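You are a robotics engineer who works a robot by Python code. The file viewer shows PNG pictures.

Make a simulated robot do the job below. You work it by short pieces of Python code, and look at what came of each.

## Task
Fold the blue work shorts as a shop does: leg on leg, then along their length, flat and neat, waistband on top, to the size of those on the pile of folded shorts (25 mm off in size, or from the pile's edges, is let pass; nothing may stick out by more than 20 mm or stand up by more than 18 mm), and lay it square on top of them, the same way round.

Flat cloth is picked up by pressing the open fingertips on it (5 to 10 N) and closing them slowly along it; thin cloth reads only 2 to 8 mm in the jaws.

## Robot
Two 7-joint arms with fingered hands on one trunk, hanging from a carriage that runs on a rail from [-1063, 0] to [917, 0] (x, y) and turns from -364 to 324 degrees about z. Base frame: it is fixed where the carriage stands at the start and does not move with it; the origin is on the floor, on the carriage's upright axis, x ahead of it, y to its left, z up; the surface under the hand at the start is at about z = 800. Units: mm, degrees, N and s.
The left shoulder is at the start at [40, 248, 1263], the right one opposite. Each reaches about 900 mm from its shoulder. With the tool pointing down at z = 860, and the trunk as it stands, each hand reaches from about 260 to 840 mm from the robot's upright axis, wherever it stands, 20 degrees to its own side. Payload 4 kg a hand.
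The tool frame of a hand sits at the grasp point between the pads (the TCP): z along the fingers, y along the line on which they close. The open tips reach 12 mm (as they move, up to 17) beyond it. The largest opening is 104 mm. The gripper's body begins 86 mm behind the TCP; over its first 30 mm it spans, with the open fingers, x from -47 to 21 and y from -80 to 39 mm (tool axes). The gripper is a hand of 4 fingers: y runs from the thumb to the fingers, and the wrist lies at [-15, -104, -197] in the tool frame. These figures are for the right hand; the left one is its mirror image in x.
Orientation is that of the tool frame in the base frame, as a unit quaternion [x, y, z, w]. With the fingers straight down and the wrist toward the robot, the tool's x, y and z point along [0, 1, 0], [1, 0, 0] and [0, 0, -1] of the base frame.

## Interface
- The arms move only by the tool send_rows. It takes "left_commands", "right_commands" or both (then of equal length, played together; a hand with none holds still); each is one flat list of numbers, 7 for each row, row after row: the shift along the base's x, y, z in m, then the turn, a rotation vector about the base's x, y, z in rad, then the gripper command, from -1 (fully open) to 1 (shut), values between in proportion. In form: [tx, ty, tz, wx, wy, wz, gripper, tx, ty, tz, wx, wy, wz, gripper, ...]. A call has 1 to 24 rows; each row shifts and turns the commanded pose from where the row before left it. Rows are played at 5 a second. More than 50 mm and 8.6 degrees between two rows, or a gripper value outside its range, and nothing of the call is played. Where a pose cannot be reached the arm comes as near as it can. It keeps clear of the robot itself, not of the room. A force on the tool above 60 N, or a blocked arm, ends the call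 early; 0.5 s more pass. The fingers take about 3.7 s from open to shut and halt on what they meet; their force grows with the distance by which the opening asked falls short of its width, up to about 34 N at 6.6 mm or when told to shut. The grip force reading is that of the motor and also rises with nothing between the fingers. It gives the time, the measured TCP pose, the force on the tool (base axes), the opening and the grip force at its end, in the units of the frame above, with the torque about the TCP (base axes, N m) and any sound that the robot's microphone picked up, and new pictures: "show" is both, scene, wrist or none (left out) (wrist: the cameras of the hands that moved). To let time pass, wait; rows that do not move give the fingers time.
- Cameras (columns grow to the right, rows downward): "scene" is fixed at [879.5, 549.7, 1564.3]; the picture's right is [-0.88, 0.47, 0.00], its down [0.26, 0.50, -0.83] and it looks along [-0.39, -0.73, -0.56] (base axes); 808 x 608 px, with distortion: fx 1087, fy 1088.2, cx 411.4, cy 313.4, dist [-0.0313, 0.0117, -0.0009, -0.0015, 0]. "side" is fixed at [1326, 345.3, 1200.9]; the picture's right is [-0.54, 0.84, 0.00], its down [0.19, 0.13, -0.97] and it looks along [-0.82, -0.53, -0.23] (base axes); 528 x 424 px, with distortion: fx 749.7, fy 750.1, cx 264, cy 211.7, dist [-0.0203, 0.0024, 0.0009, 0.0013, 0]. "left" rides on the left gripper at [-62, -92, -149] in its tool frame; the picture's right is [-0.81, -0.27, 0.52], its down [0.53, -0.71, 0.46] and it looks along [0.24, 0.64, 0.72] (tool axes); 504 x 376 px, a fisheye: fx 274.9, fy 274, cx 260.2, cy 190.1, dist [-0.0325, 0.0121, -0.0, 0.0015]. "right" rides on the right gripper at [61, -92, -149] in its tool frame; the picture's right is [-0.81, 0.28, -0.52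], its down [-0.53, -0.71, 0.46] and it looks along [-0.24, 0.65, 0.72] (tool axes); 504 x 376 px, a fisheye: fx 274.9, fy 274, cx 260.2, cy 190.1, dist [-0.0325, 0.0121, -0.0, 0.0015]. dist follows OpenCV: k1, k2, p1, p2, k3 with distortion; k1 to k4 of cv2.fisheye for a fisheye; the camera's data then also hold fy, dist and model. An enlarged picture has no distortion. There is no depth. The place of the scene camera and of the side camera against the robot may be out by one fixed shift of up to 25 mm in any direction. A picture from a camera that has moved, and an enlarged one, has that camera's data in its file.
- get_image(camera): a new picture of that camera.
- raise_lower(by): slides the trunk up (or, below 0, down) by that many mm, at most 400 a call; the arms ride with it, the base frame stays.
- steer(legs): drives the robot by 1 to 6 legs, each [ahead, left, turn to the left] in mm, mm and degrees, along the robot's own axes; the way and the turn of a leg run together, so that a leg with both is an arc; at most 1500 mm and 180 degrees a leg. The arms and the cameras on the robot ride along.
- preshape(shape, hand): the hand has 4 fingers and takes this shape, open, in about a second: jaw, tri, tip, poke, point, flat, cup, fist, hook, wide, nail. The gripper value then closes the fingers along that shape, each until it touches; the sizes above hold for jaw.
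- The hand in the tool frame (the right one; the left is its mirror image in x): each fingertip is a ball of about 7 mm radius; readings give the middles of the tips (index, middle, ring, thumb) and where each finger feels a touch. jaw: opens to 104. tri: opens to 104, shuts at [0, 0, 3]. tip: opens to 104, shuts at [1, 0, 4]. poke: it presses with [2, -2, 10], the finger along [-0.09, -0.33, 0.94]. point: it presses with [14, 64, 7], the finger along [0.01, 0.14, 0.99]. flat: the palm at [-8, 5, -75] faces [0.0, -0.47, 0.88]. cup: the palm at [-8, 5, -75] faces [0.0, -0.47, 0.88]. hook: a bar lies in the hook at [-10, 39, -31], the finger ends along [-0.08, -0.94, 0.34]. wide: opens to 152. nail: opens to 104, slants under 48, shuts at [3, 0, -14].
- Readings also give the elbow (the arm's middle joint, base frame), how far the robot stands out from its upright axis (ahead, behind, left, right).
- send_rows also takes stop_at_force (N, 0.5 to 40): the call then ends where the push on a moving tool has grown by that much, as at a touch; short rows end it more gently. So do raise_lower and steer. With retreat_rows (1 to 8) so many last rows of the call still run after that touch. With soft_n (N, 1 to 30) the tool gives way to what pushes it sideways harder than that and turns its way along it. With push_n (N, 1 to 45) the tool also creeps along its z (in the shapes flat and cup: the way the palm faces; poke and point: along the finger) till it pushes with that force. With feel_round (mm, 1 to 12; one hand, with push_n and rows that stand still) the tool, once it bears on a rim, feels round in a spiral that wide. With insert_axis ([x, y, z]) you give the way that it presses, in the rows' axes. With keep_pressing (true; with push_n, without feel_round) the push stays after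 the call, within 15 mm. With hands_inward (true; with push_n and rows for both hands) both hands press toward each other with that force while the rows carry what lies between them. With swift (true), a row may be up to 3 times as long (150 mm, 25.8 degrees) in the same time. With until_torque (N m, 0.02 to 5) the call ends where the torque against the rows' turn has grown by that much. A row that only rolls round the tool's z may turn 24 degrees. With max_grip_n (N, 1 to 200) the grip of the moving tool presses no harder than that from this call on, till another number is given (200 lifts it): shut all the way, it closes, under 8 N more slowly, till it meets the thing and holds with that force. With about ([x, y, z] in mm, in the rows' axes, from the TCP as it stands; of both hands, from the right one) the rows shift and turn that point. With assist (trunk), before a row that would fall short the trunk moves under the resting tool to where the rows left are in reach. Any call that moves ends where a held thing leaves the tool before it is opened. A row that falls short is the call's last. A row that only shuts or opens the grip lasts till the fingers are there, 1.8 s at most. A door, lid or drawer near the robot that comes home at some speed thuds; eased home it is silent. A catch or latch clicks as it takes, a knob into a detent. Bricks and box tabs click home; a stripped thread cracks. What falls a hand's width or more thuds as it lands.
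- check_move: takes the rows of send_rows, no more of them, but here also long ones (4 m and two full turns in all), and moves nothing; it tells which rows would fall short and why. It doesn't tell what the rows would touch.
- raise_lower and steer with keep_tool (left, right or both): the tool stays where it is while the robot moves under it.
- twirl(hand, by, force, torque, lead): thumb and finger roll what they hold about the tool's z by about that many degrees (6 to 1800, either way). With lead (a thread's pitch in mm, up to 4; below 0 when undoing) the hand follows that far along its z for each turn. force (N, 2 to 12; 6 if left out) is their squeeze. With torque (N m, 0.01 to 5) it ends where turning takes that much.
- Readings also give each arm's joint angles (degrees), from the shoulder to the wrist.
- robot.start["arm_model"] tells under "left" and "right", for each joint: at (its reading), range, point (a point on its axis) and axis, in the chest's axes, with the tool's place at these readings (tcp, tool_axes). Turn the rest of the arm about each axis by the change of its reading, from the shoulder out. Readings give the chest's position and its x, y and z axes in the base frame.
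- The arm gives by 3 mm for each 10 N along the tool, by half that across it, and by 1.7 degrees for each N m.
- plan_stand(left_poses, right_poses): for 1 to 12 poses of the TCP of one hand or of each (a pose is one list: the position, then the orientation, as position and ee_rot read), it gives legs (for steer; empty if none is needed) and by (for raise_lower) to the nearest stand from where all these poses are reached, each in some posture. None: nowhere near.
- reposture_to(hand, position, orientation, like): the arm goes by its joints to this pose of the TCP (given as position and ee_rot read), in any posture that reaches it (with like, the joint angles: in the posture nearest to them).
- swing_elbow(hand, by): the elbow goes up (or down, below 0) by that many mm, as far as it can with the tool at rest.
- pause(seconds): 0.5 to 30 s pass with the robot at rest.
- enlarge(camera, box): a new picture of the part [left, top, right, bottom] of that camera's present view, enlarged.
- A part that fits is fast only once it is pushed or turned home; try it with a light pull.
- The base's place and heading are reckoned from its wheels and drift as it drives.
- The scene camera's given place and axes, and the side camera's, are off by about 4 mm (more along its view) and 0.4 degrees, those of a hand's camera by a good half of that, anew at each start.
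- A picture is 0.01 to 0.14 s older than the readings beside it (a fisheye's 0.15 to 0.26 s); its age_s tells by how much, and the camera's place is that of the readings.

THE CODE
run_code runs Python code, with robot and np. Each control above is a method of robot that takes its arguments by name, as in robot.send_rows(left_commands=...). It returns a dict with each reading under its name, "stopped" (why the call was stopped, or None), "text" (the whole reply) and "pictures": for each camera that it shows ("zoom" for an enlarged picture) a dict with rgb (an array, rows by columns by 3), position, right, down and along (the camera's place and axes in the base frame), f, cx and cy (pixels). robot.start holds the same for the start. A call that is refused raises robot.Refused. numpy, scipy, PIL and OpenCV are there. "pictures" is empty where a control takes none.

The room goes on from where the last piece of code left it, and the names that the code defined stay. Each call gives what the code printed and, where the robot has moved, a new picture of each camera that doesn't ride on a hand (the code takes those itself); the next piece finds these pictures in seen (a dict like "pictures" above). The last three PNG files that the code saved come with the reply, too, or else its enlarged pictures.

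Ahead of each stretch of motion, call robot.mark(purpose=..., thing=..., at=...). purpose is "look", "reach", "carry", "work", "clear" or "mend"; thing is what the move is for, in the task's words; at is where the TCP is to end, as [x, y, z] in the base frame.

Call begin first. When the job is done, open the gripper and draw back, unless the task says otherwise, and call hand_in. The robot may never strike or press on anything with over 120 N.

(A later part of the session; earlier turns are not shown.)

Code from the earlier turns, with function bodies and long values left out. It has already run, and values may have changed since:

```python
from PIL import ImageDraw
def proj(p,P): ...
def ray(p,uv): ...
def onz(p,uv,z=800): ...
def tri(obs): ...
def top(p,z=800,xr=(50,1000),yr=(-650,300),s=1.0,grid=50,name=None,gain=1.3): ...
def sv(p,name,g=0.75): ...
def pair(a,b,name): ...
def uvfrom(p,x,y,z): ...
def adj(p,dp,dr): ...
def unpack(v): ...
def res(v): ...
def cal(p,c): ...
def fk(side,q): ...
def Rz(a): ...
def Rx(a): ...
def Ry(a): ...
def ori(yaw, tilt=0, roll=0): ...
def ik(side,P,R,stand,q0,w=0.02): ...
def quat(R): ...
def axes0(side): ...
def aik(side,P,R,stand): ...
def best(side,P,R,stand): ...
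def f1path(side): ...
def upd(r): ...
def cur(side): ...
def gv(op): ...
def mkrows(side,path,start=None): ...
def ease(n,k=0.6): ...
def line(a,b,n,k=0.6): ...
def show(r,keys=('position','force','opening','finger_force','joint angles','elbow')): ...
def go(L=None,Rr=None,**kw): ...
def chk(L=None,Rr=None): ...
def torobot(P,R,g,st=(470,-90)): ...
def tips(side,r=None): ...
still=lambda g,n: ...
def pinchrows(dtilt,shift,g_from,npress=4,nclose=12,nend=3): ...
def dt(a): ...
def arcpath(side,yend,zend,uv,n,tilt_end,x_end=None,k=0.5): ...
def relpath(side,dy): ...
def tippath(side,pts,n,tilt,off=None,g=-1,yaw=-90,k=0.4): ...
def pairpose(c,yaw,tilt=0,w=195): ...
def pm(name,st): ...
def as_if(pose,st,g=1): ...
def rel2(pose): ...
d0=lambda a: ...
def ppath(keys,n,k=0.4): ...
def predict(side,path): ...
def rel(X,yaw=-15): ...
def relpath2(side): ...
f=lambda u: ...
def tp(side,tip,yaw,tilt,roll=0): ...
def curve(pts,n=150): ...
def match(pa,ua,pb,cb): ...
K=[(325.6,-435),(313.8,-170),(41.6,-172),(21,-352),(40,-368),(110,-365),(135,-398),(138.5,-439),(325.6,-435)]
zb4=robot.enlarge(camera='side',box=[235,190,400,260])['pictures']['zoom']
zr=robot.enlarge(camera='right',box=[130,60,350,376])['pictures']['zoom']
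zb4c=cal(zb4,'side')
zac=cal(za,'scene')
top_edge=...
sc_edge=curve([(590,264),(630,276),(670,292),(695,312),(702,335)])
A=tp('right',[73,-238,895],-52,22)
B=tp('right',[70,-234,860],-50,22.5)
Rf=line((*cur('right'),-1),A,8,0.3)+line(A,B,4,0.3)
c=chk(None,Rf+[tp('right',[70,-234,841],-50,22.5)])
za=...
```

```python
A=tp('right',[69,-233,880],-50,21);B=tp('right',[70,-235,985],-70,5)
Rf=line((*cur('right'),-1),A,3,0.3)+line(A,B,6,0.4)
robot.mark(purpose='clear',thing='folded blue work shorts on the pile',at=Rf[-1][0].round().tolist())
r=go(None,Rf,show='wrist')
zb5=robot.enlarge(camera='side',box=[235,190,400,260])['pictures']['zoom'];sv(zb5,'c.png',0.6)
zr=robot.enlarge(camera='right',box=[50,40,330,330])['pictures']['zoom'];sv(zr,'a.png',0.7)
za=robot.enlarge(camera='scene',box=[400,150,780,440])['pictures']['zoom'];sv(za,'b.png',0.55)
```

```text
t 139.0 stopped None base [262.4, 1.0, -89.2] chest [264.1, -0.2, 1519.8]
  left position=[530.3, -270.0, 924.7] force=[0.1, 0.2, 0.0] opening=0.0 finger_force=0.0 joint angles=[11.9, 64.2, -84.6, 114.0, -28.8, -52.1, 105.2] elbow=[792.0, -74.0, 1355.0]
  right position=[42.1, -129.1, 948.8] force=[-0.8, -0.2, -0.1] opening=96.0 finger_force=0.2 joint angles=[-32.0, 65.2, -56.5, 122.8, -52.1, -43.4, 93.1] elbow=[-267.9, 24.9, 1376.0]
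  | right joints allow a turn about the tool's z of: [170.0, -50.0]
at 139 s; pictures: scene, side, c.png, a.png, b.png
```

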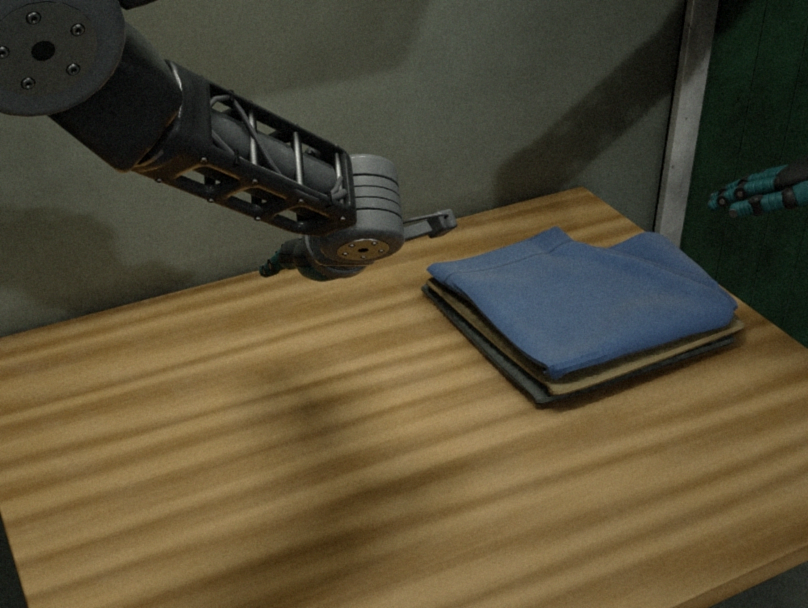

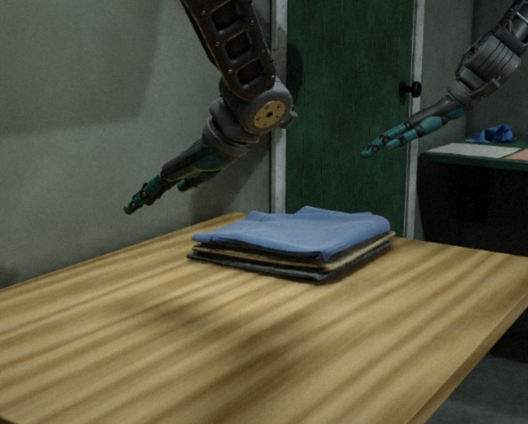

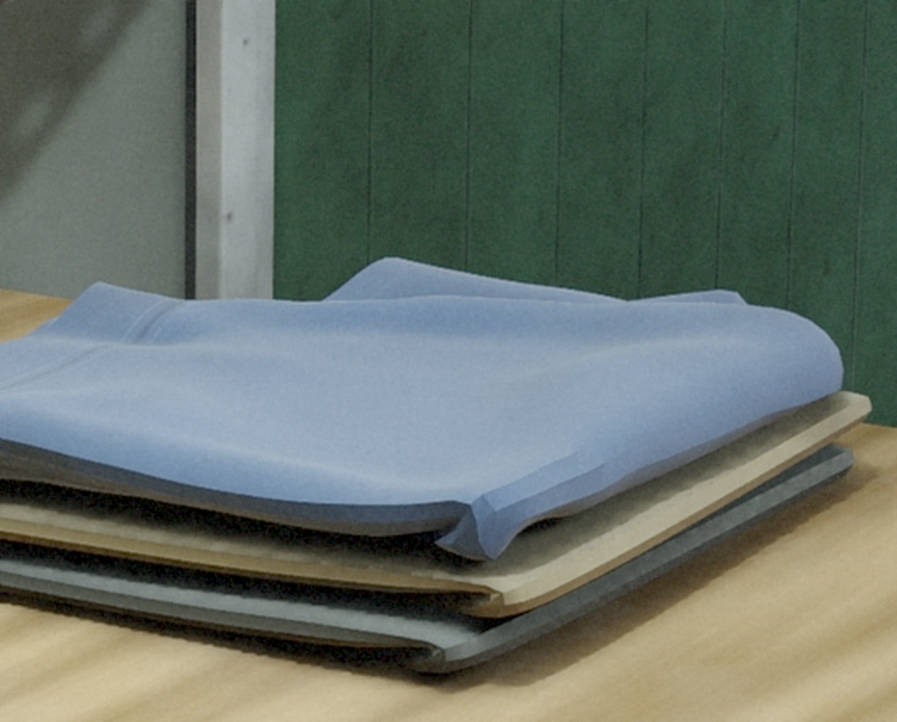

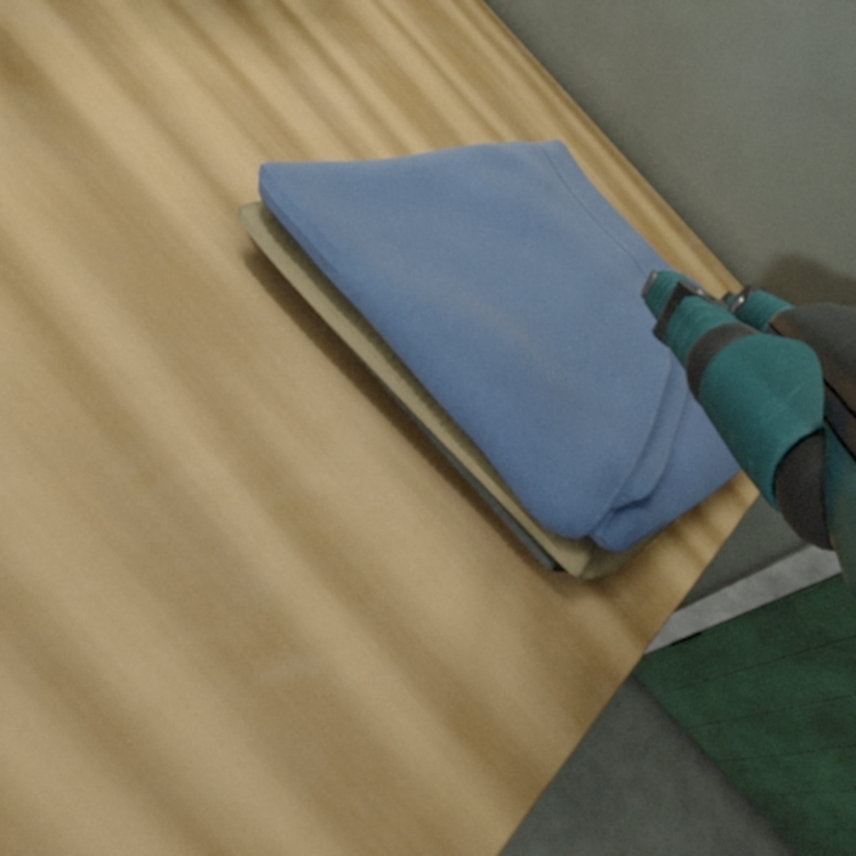

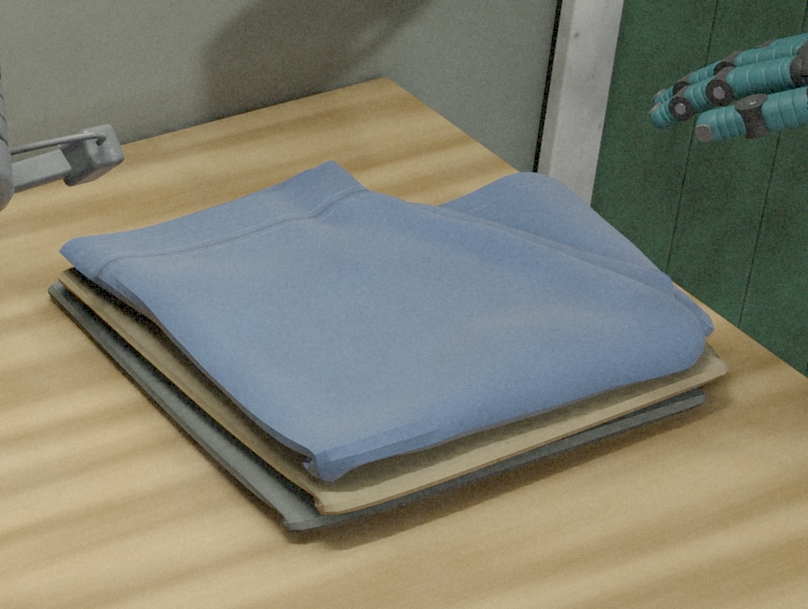

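```python
zb5c=cal(zb5,'side');zac=cal(za,'scene')
print('notch low',*tri([(zb5c,f((737,292))),(zr,f((650,496))),(zac,(669,276))]))
print('notch low 2',*tri([(zb5c,f((737,292))),(zac,(669,276))]))
sc_edge=curve([(440,214),(490,230),(540,246),(590,264),(630,277),(670,294),(697,314),(706,338)])
for u in[(440,296),(550,301),(640,303),(720,303),(770,307),(805,318)]:print('top edge (scene)',u,*match(zb5c,f(u),zac,sc_edge))
# waistband seam heights (flat part)
zb6=cal(robot.enlarge(camera='side',box=[180,200,300,270])['pictures']['zoom'],'side');sv(zb6,'c.png',0.6)
z7=robot.enlarge(camera='right',box=[200,190,290,290])['pictures']['zoom'];sv(z7,'a.png',0.6)
z8=robot.enlarge(camera='scene',box=[650,240,770,350])['pictures']['zoom'];sv(z8,'b.png',0.5)
```

```text
notch low [  50.7 -221.8  862.1] [0.7 1.9 1.6]
notch low 2 [  48.5 -223.9  861.7] [0.5 0.5]
top edge (scene) (440, 296) [ 103.  -311.2  859.4] [0.1 0.1]
top edge (scene) (550, 301) [  84.4 -277.9  858.3] [0.1 0.1]
top edge (scene) (640, 303) [  71.4 -249.6  858.7] [0.1 0.1]
top edge (scene) (720, 303) [  62.6 -223.3  860.3] [0. 0.]
top edge (scene) (770, 307) [  58.9 -206.2  860.4] [0.1 0.1]
top edge (scene) (805, 318) [  55.6 -194.6  857.4] [0.1 0.1]
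at 139 s; pictures: c.png, a.png, b.png
```

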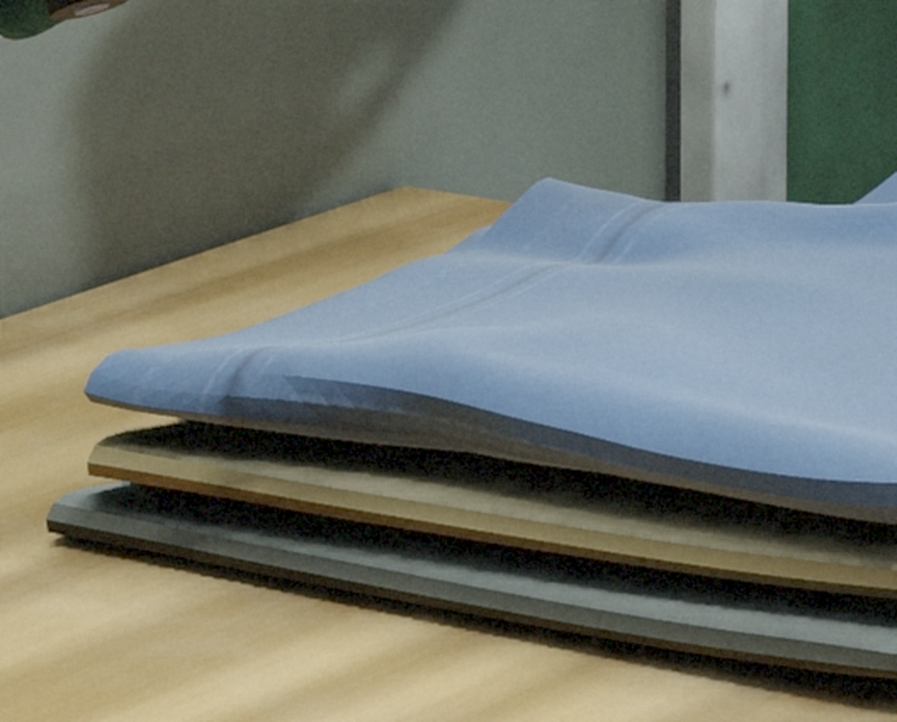

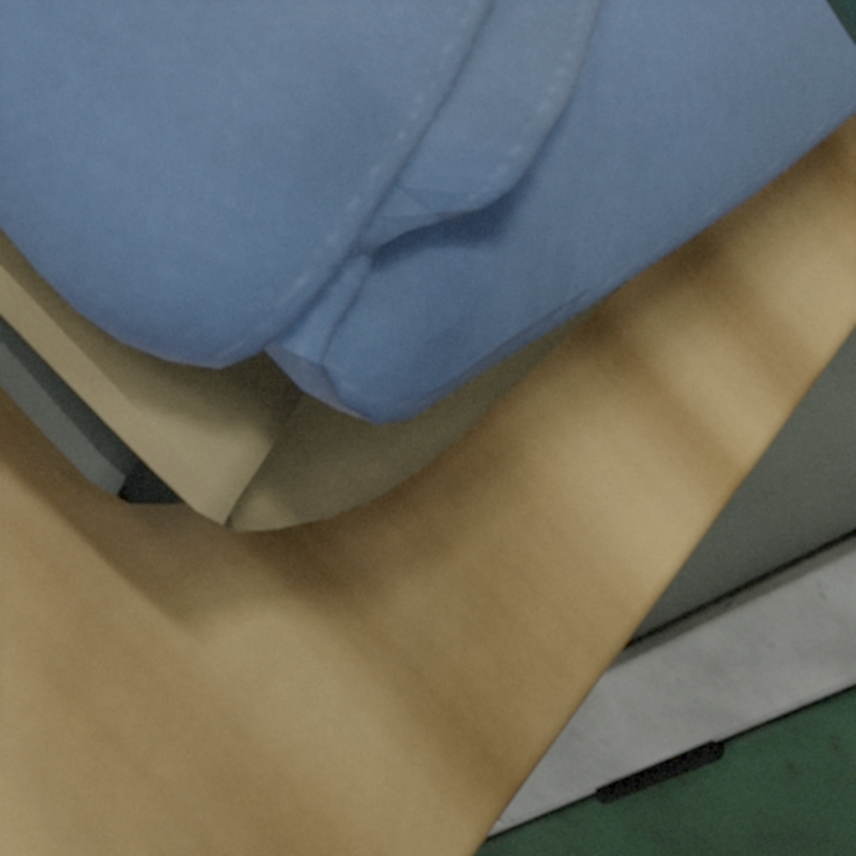

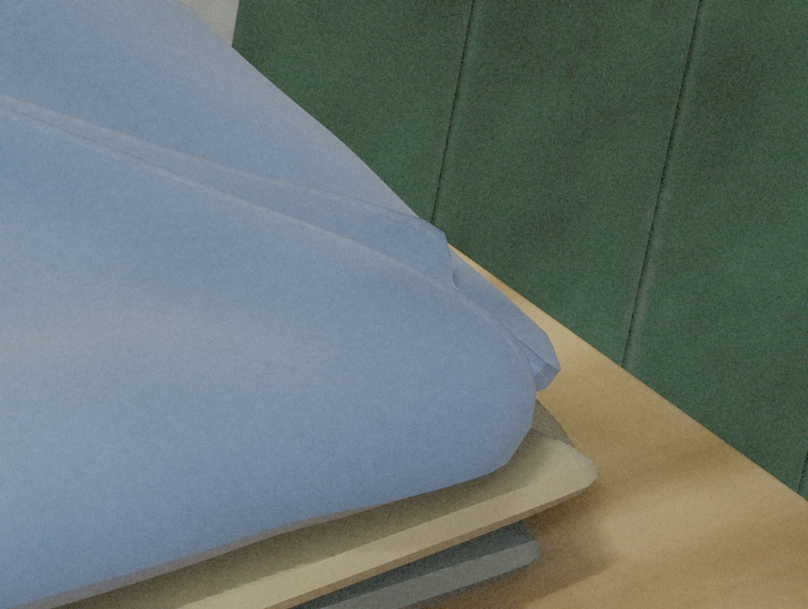

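```python
robot.mark(purpose='clear',thing='folded blue work shorts on the pile',at=cur('right')[0].round().tolist())
for h in('left','right'):r=upd(robot.preshape(shape='jaw',hand=h))
show(r,keys=('position','opening','force'));print(tips('right'))
za=robot.enlarge(camera='scene',box=[400,150,780,440])['pictures']['zoom'];zac=cal(za,'scene');sv(za,'b.png',0.55)
zb=cal(robot.enlarge(camera='side',box=[170,160,410,310])['pictures']['zoom'],'side');sv(zb,'c.png',0.6)
seam=curve([(100,266),(115,258),(160,252),(200,246),(250,231),(280,221),(312,216)])
for u in[(420,325),(480,297),(540,272)]:print('waistband seam',*match(zb6,f(u),zac,seam))
print('waist centre',*tri([(zac,(61,251)),(zb6,f((86,393)))]))
I=top(zac,z=846,xr=(-30,400),yr=(-520,-100),s=2,gain=1.7);D=ImageDraw.Draw(I)
D.line([((-100-y)*2,(400-x)*2) for x,y in K],fill=(255,0,0));I.save('a.png')
```

```text
t 140.8 stopped None base [262.4, 1.0, -89.2] chest [264.1, -0.3, 1519.8]
  left position=[530.3, -270.1, 924.7] opening=98.1 force=[0.1, 0.0, 0.1]
  right position=[42.3, -129.2, 948.9] opening=99.3 force=[-0.8, -0.3, -0.3]
[[  68.1 -182.5  948.3]
 [  52.9 -190.2  946.6]
 [  37.  -197.7  952.3]
 [  30.1  -77.5  944.9]]
waistband seam [ 239.9 -400.   843. ] [0.1 0.1]
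waistband seam [ 220.2 -395.9  846.4] [0.1 0.1]
waistband seam [ 193.7 -396.   847.1] [0. 0.]
waist centre [ 323.8 -436.8  839.7] [0.3 0.3]
at 141 s; pictures: scene, side, b.png, c.png, a.png
```

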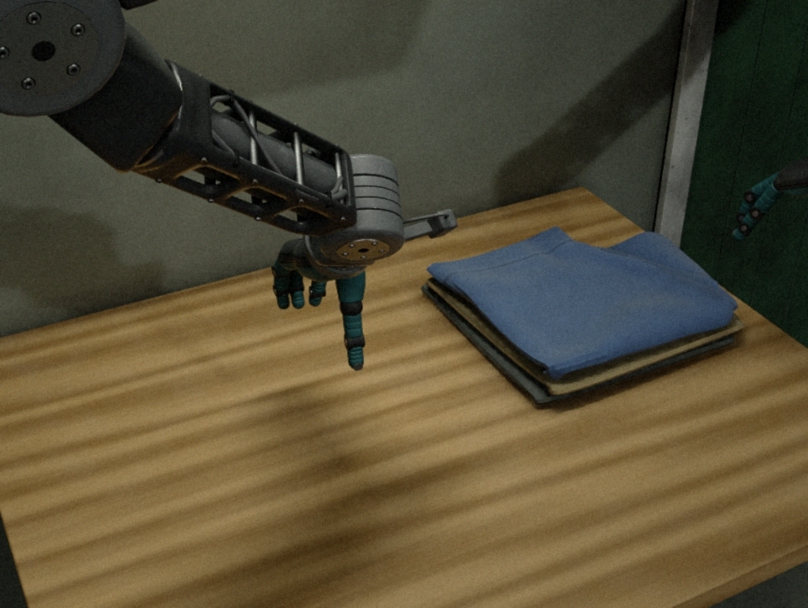

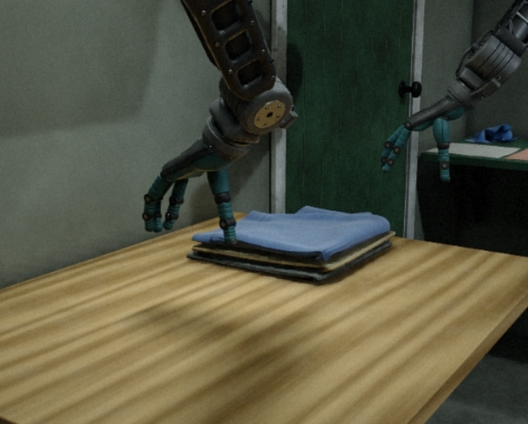

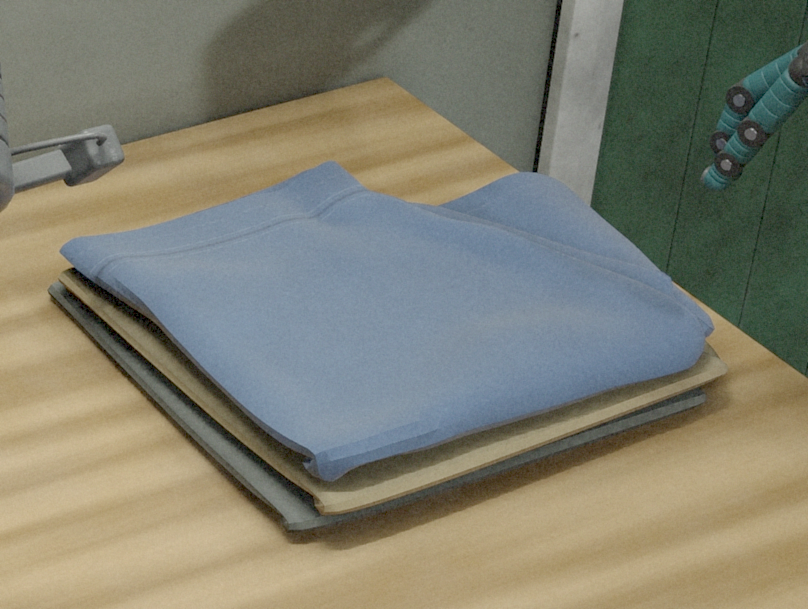

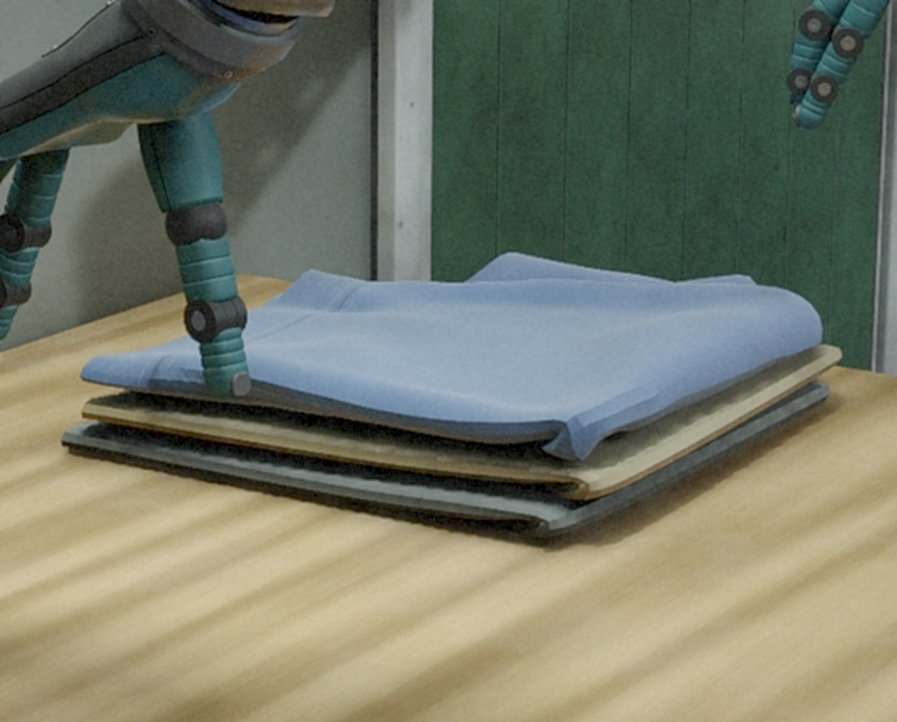

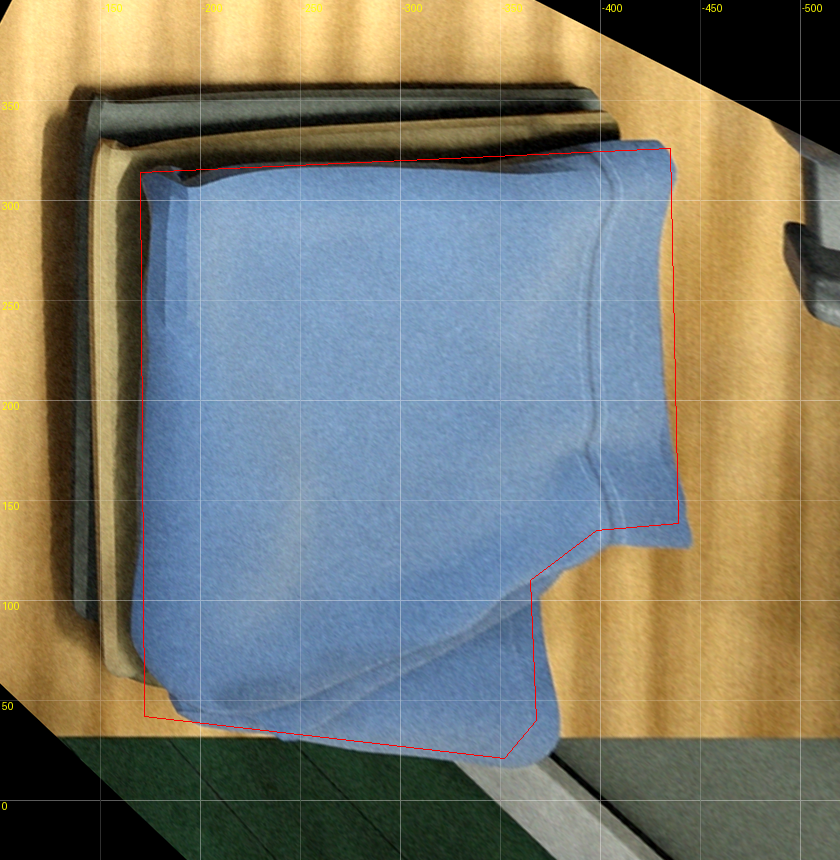

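Request:
hand_in()

```text
Handed in.
```

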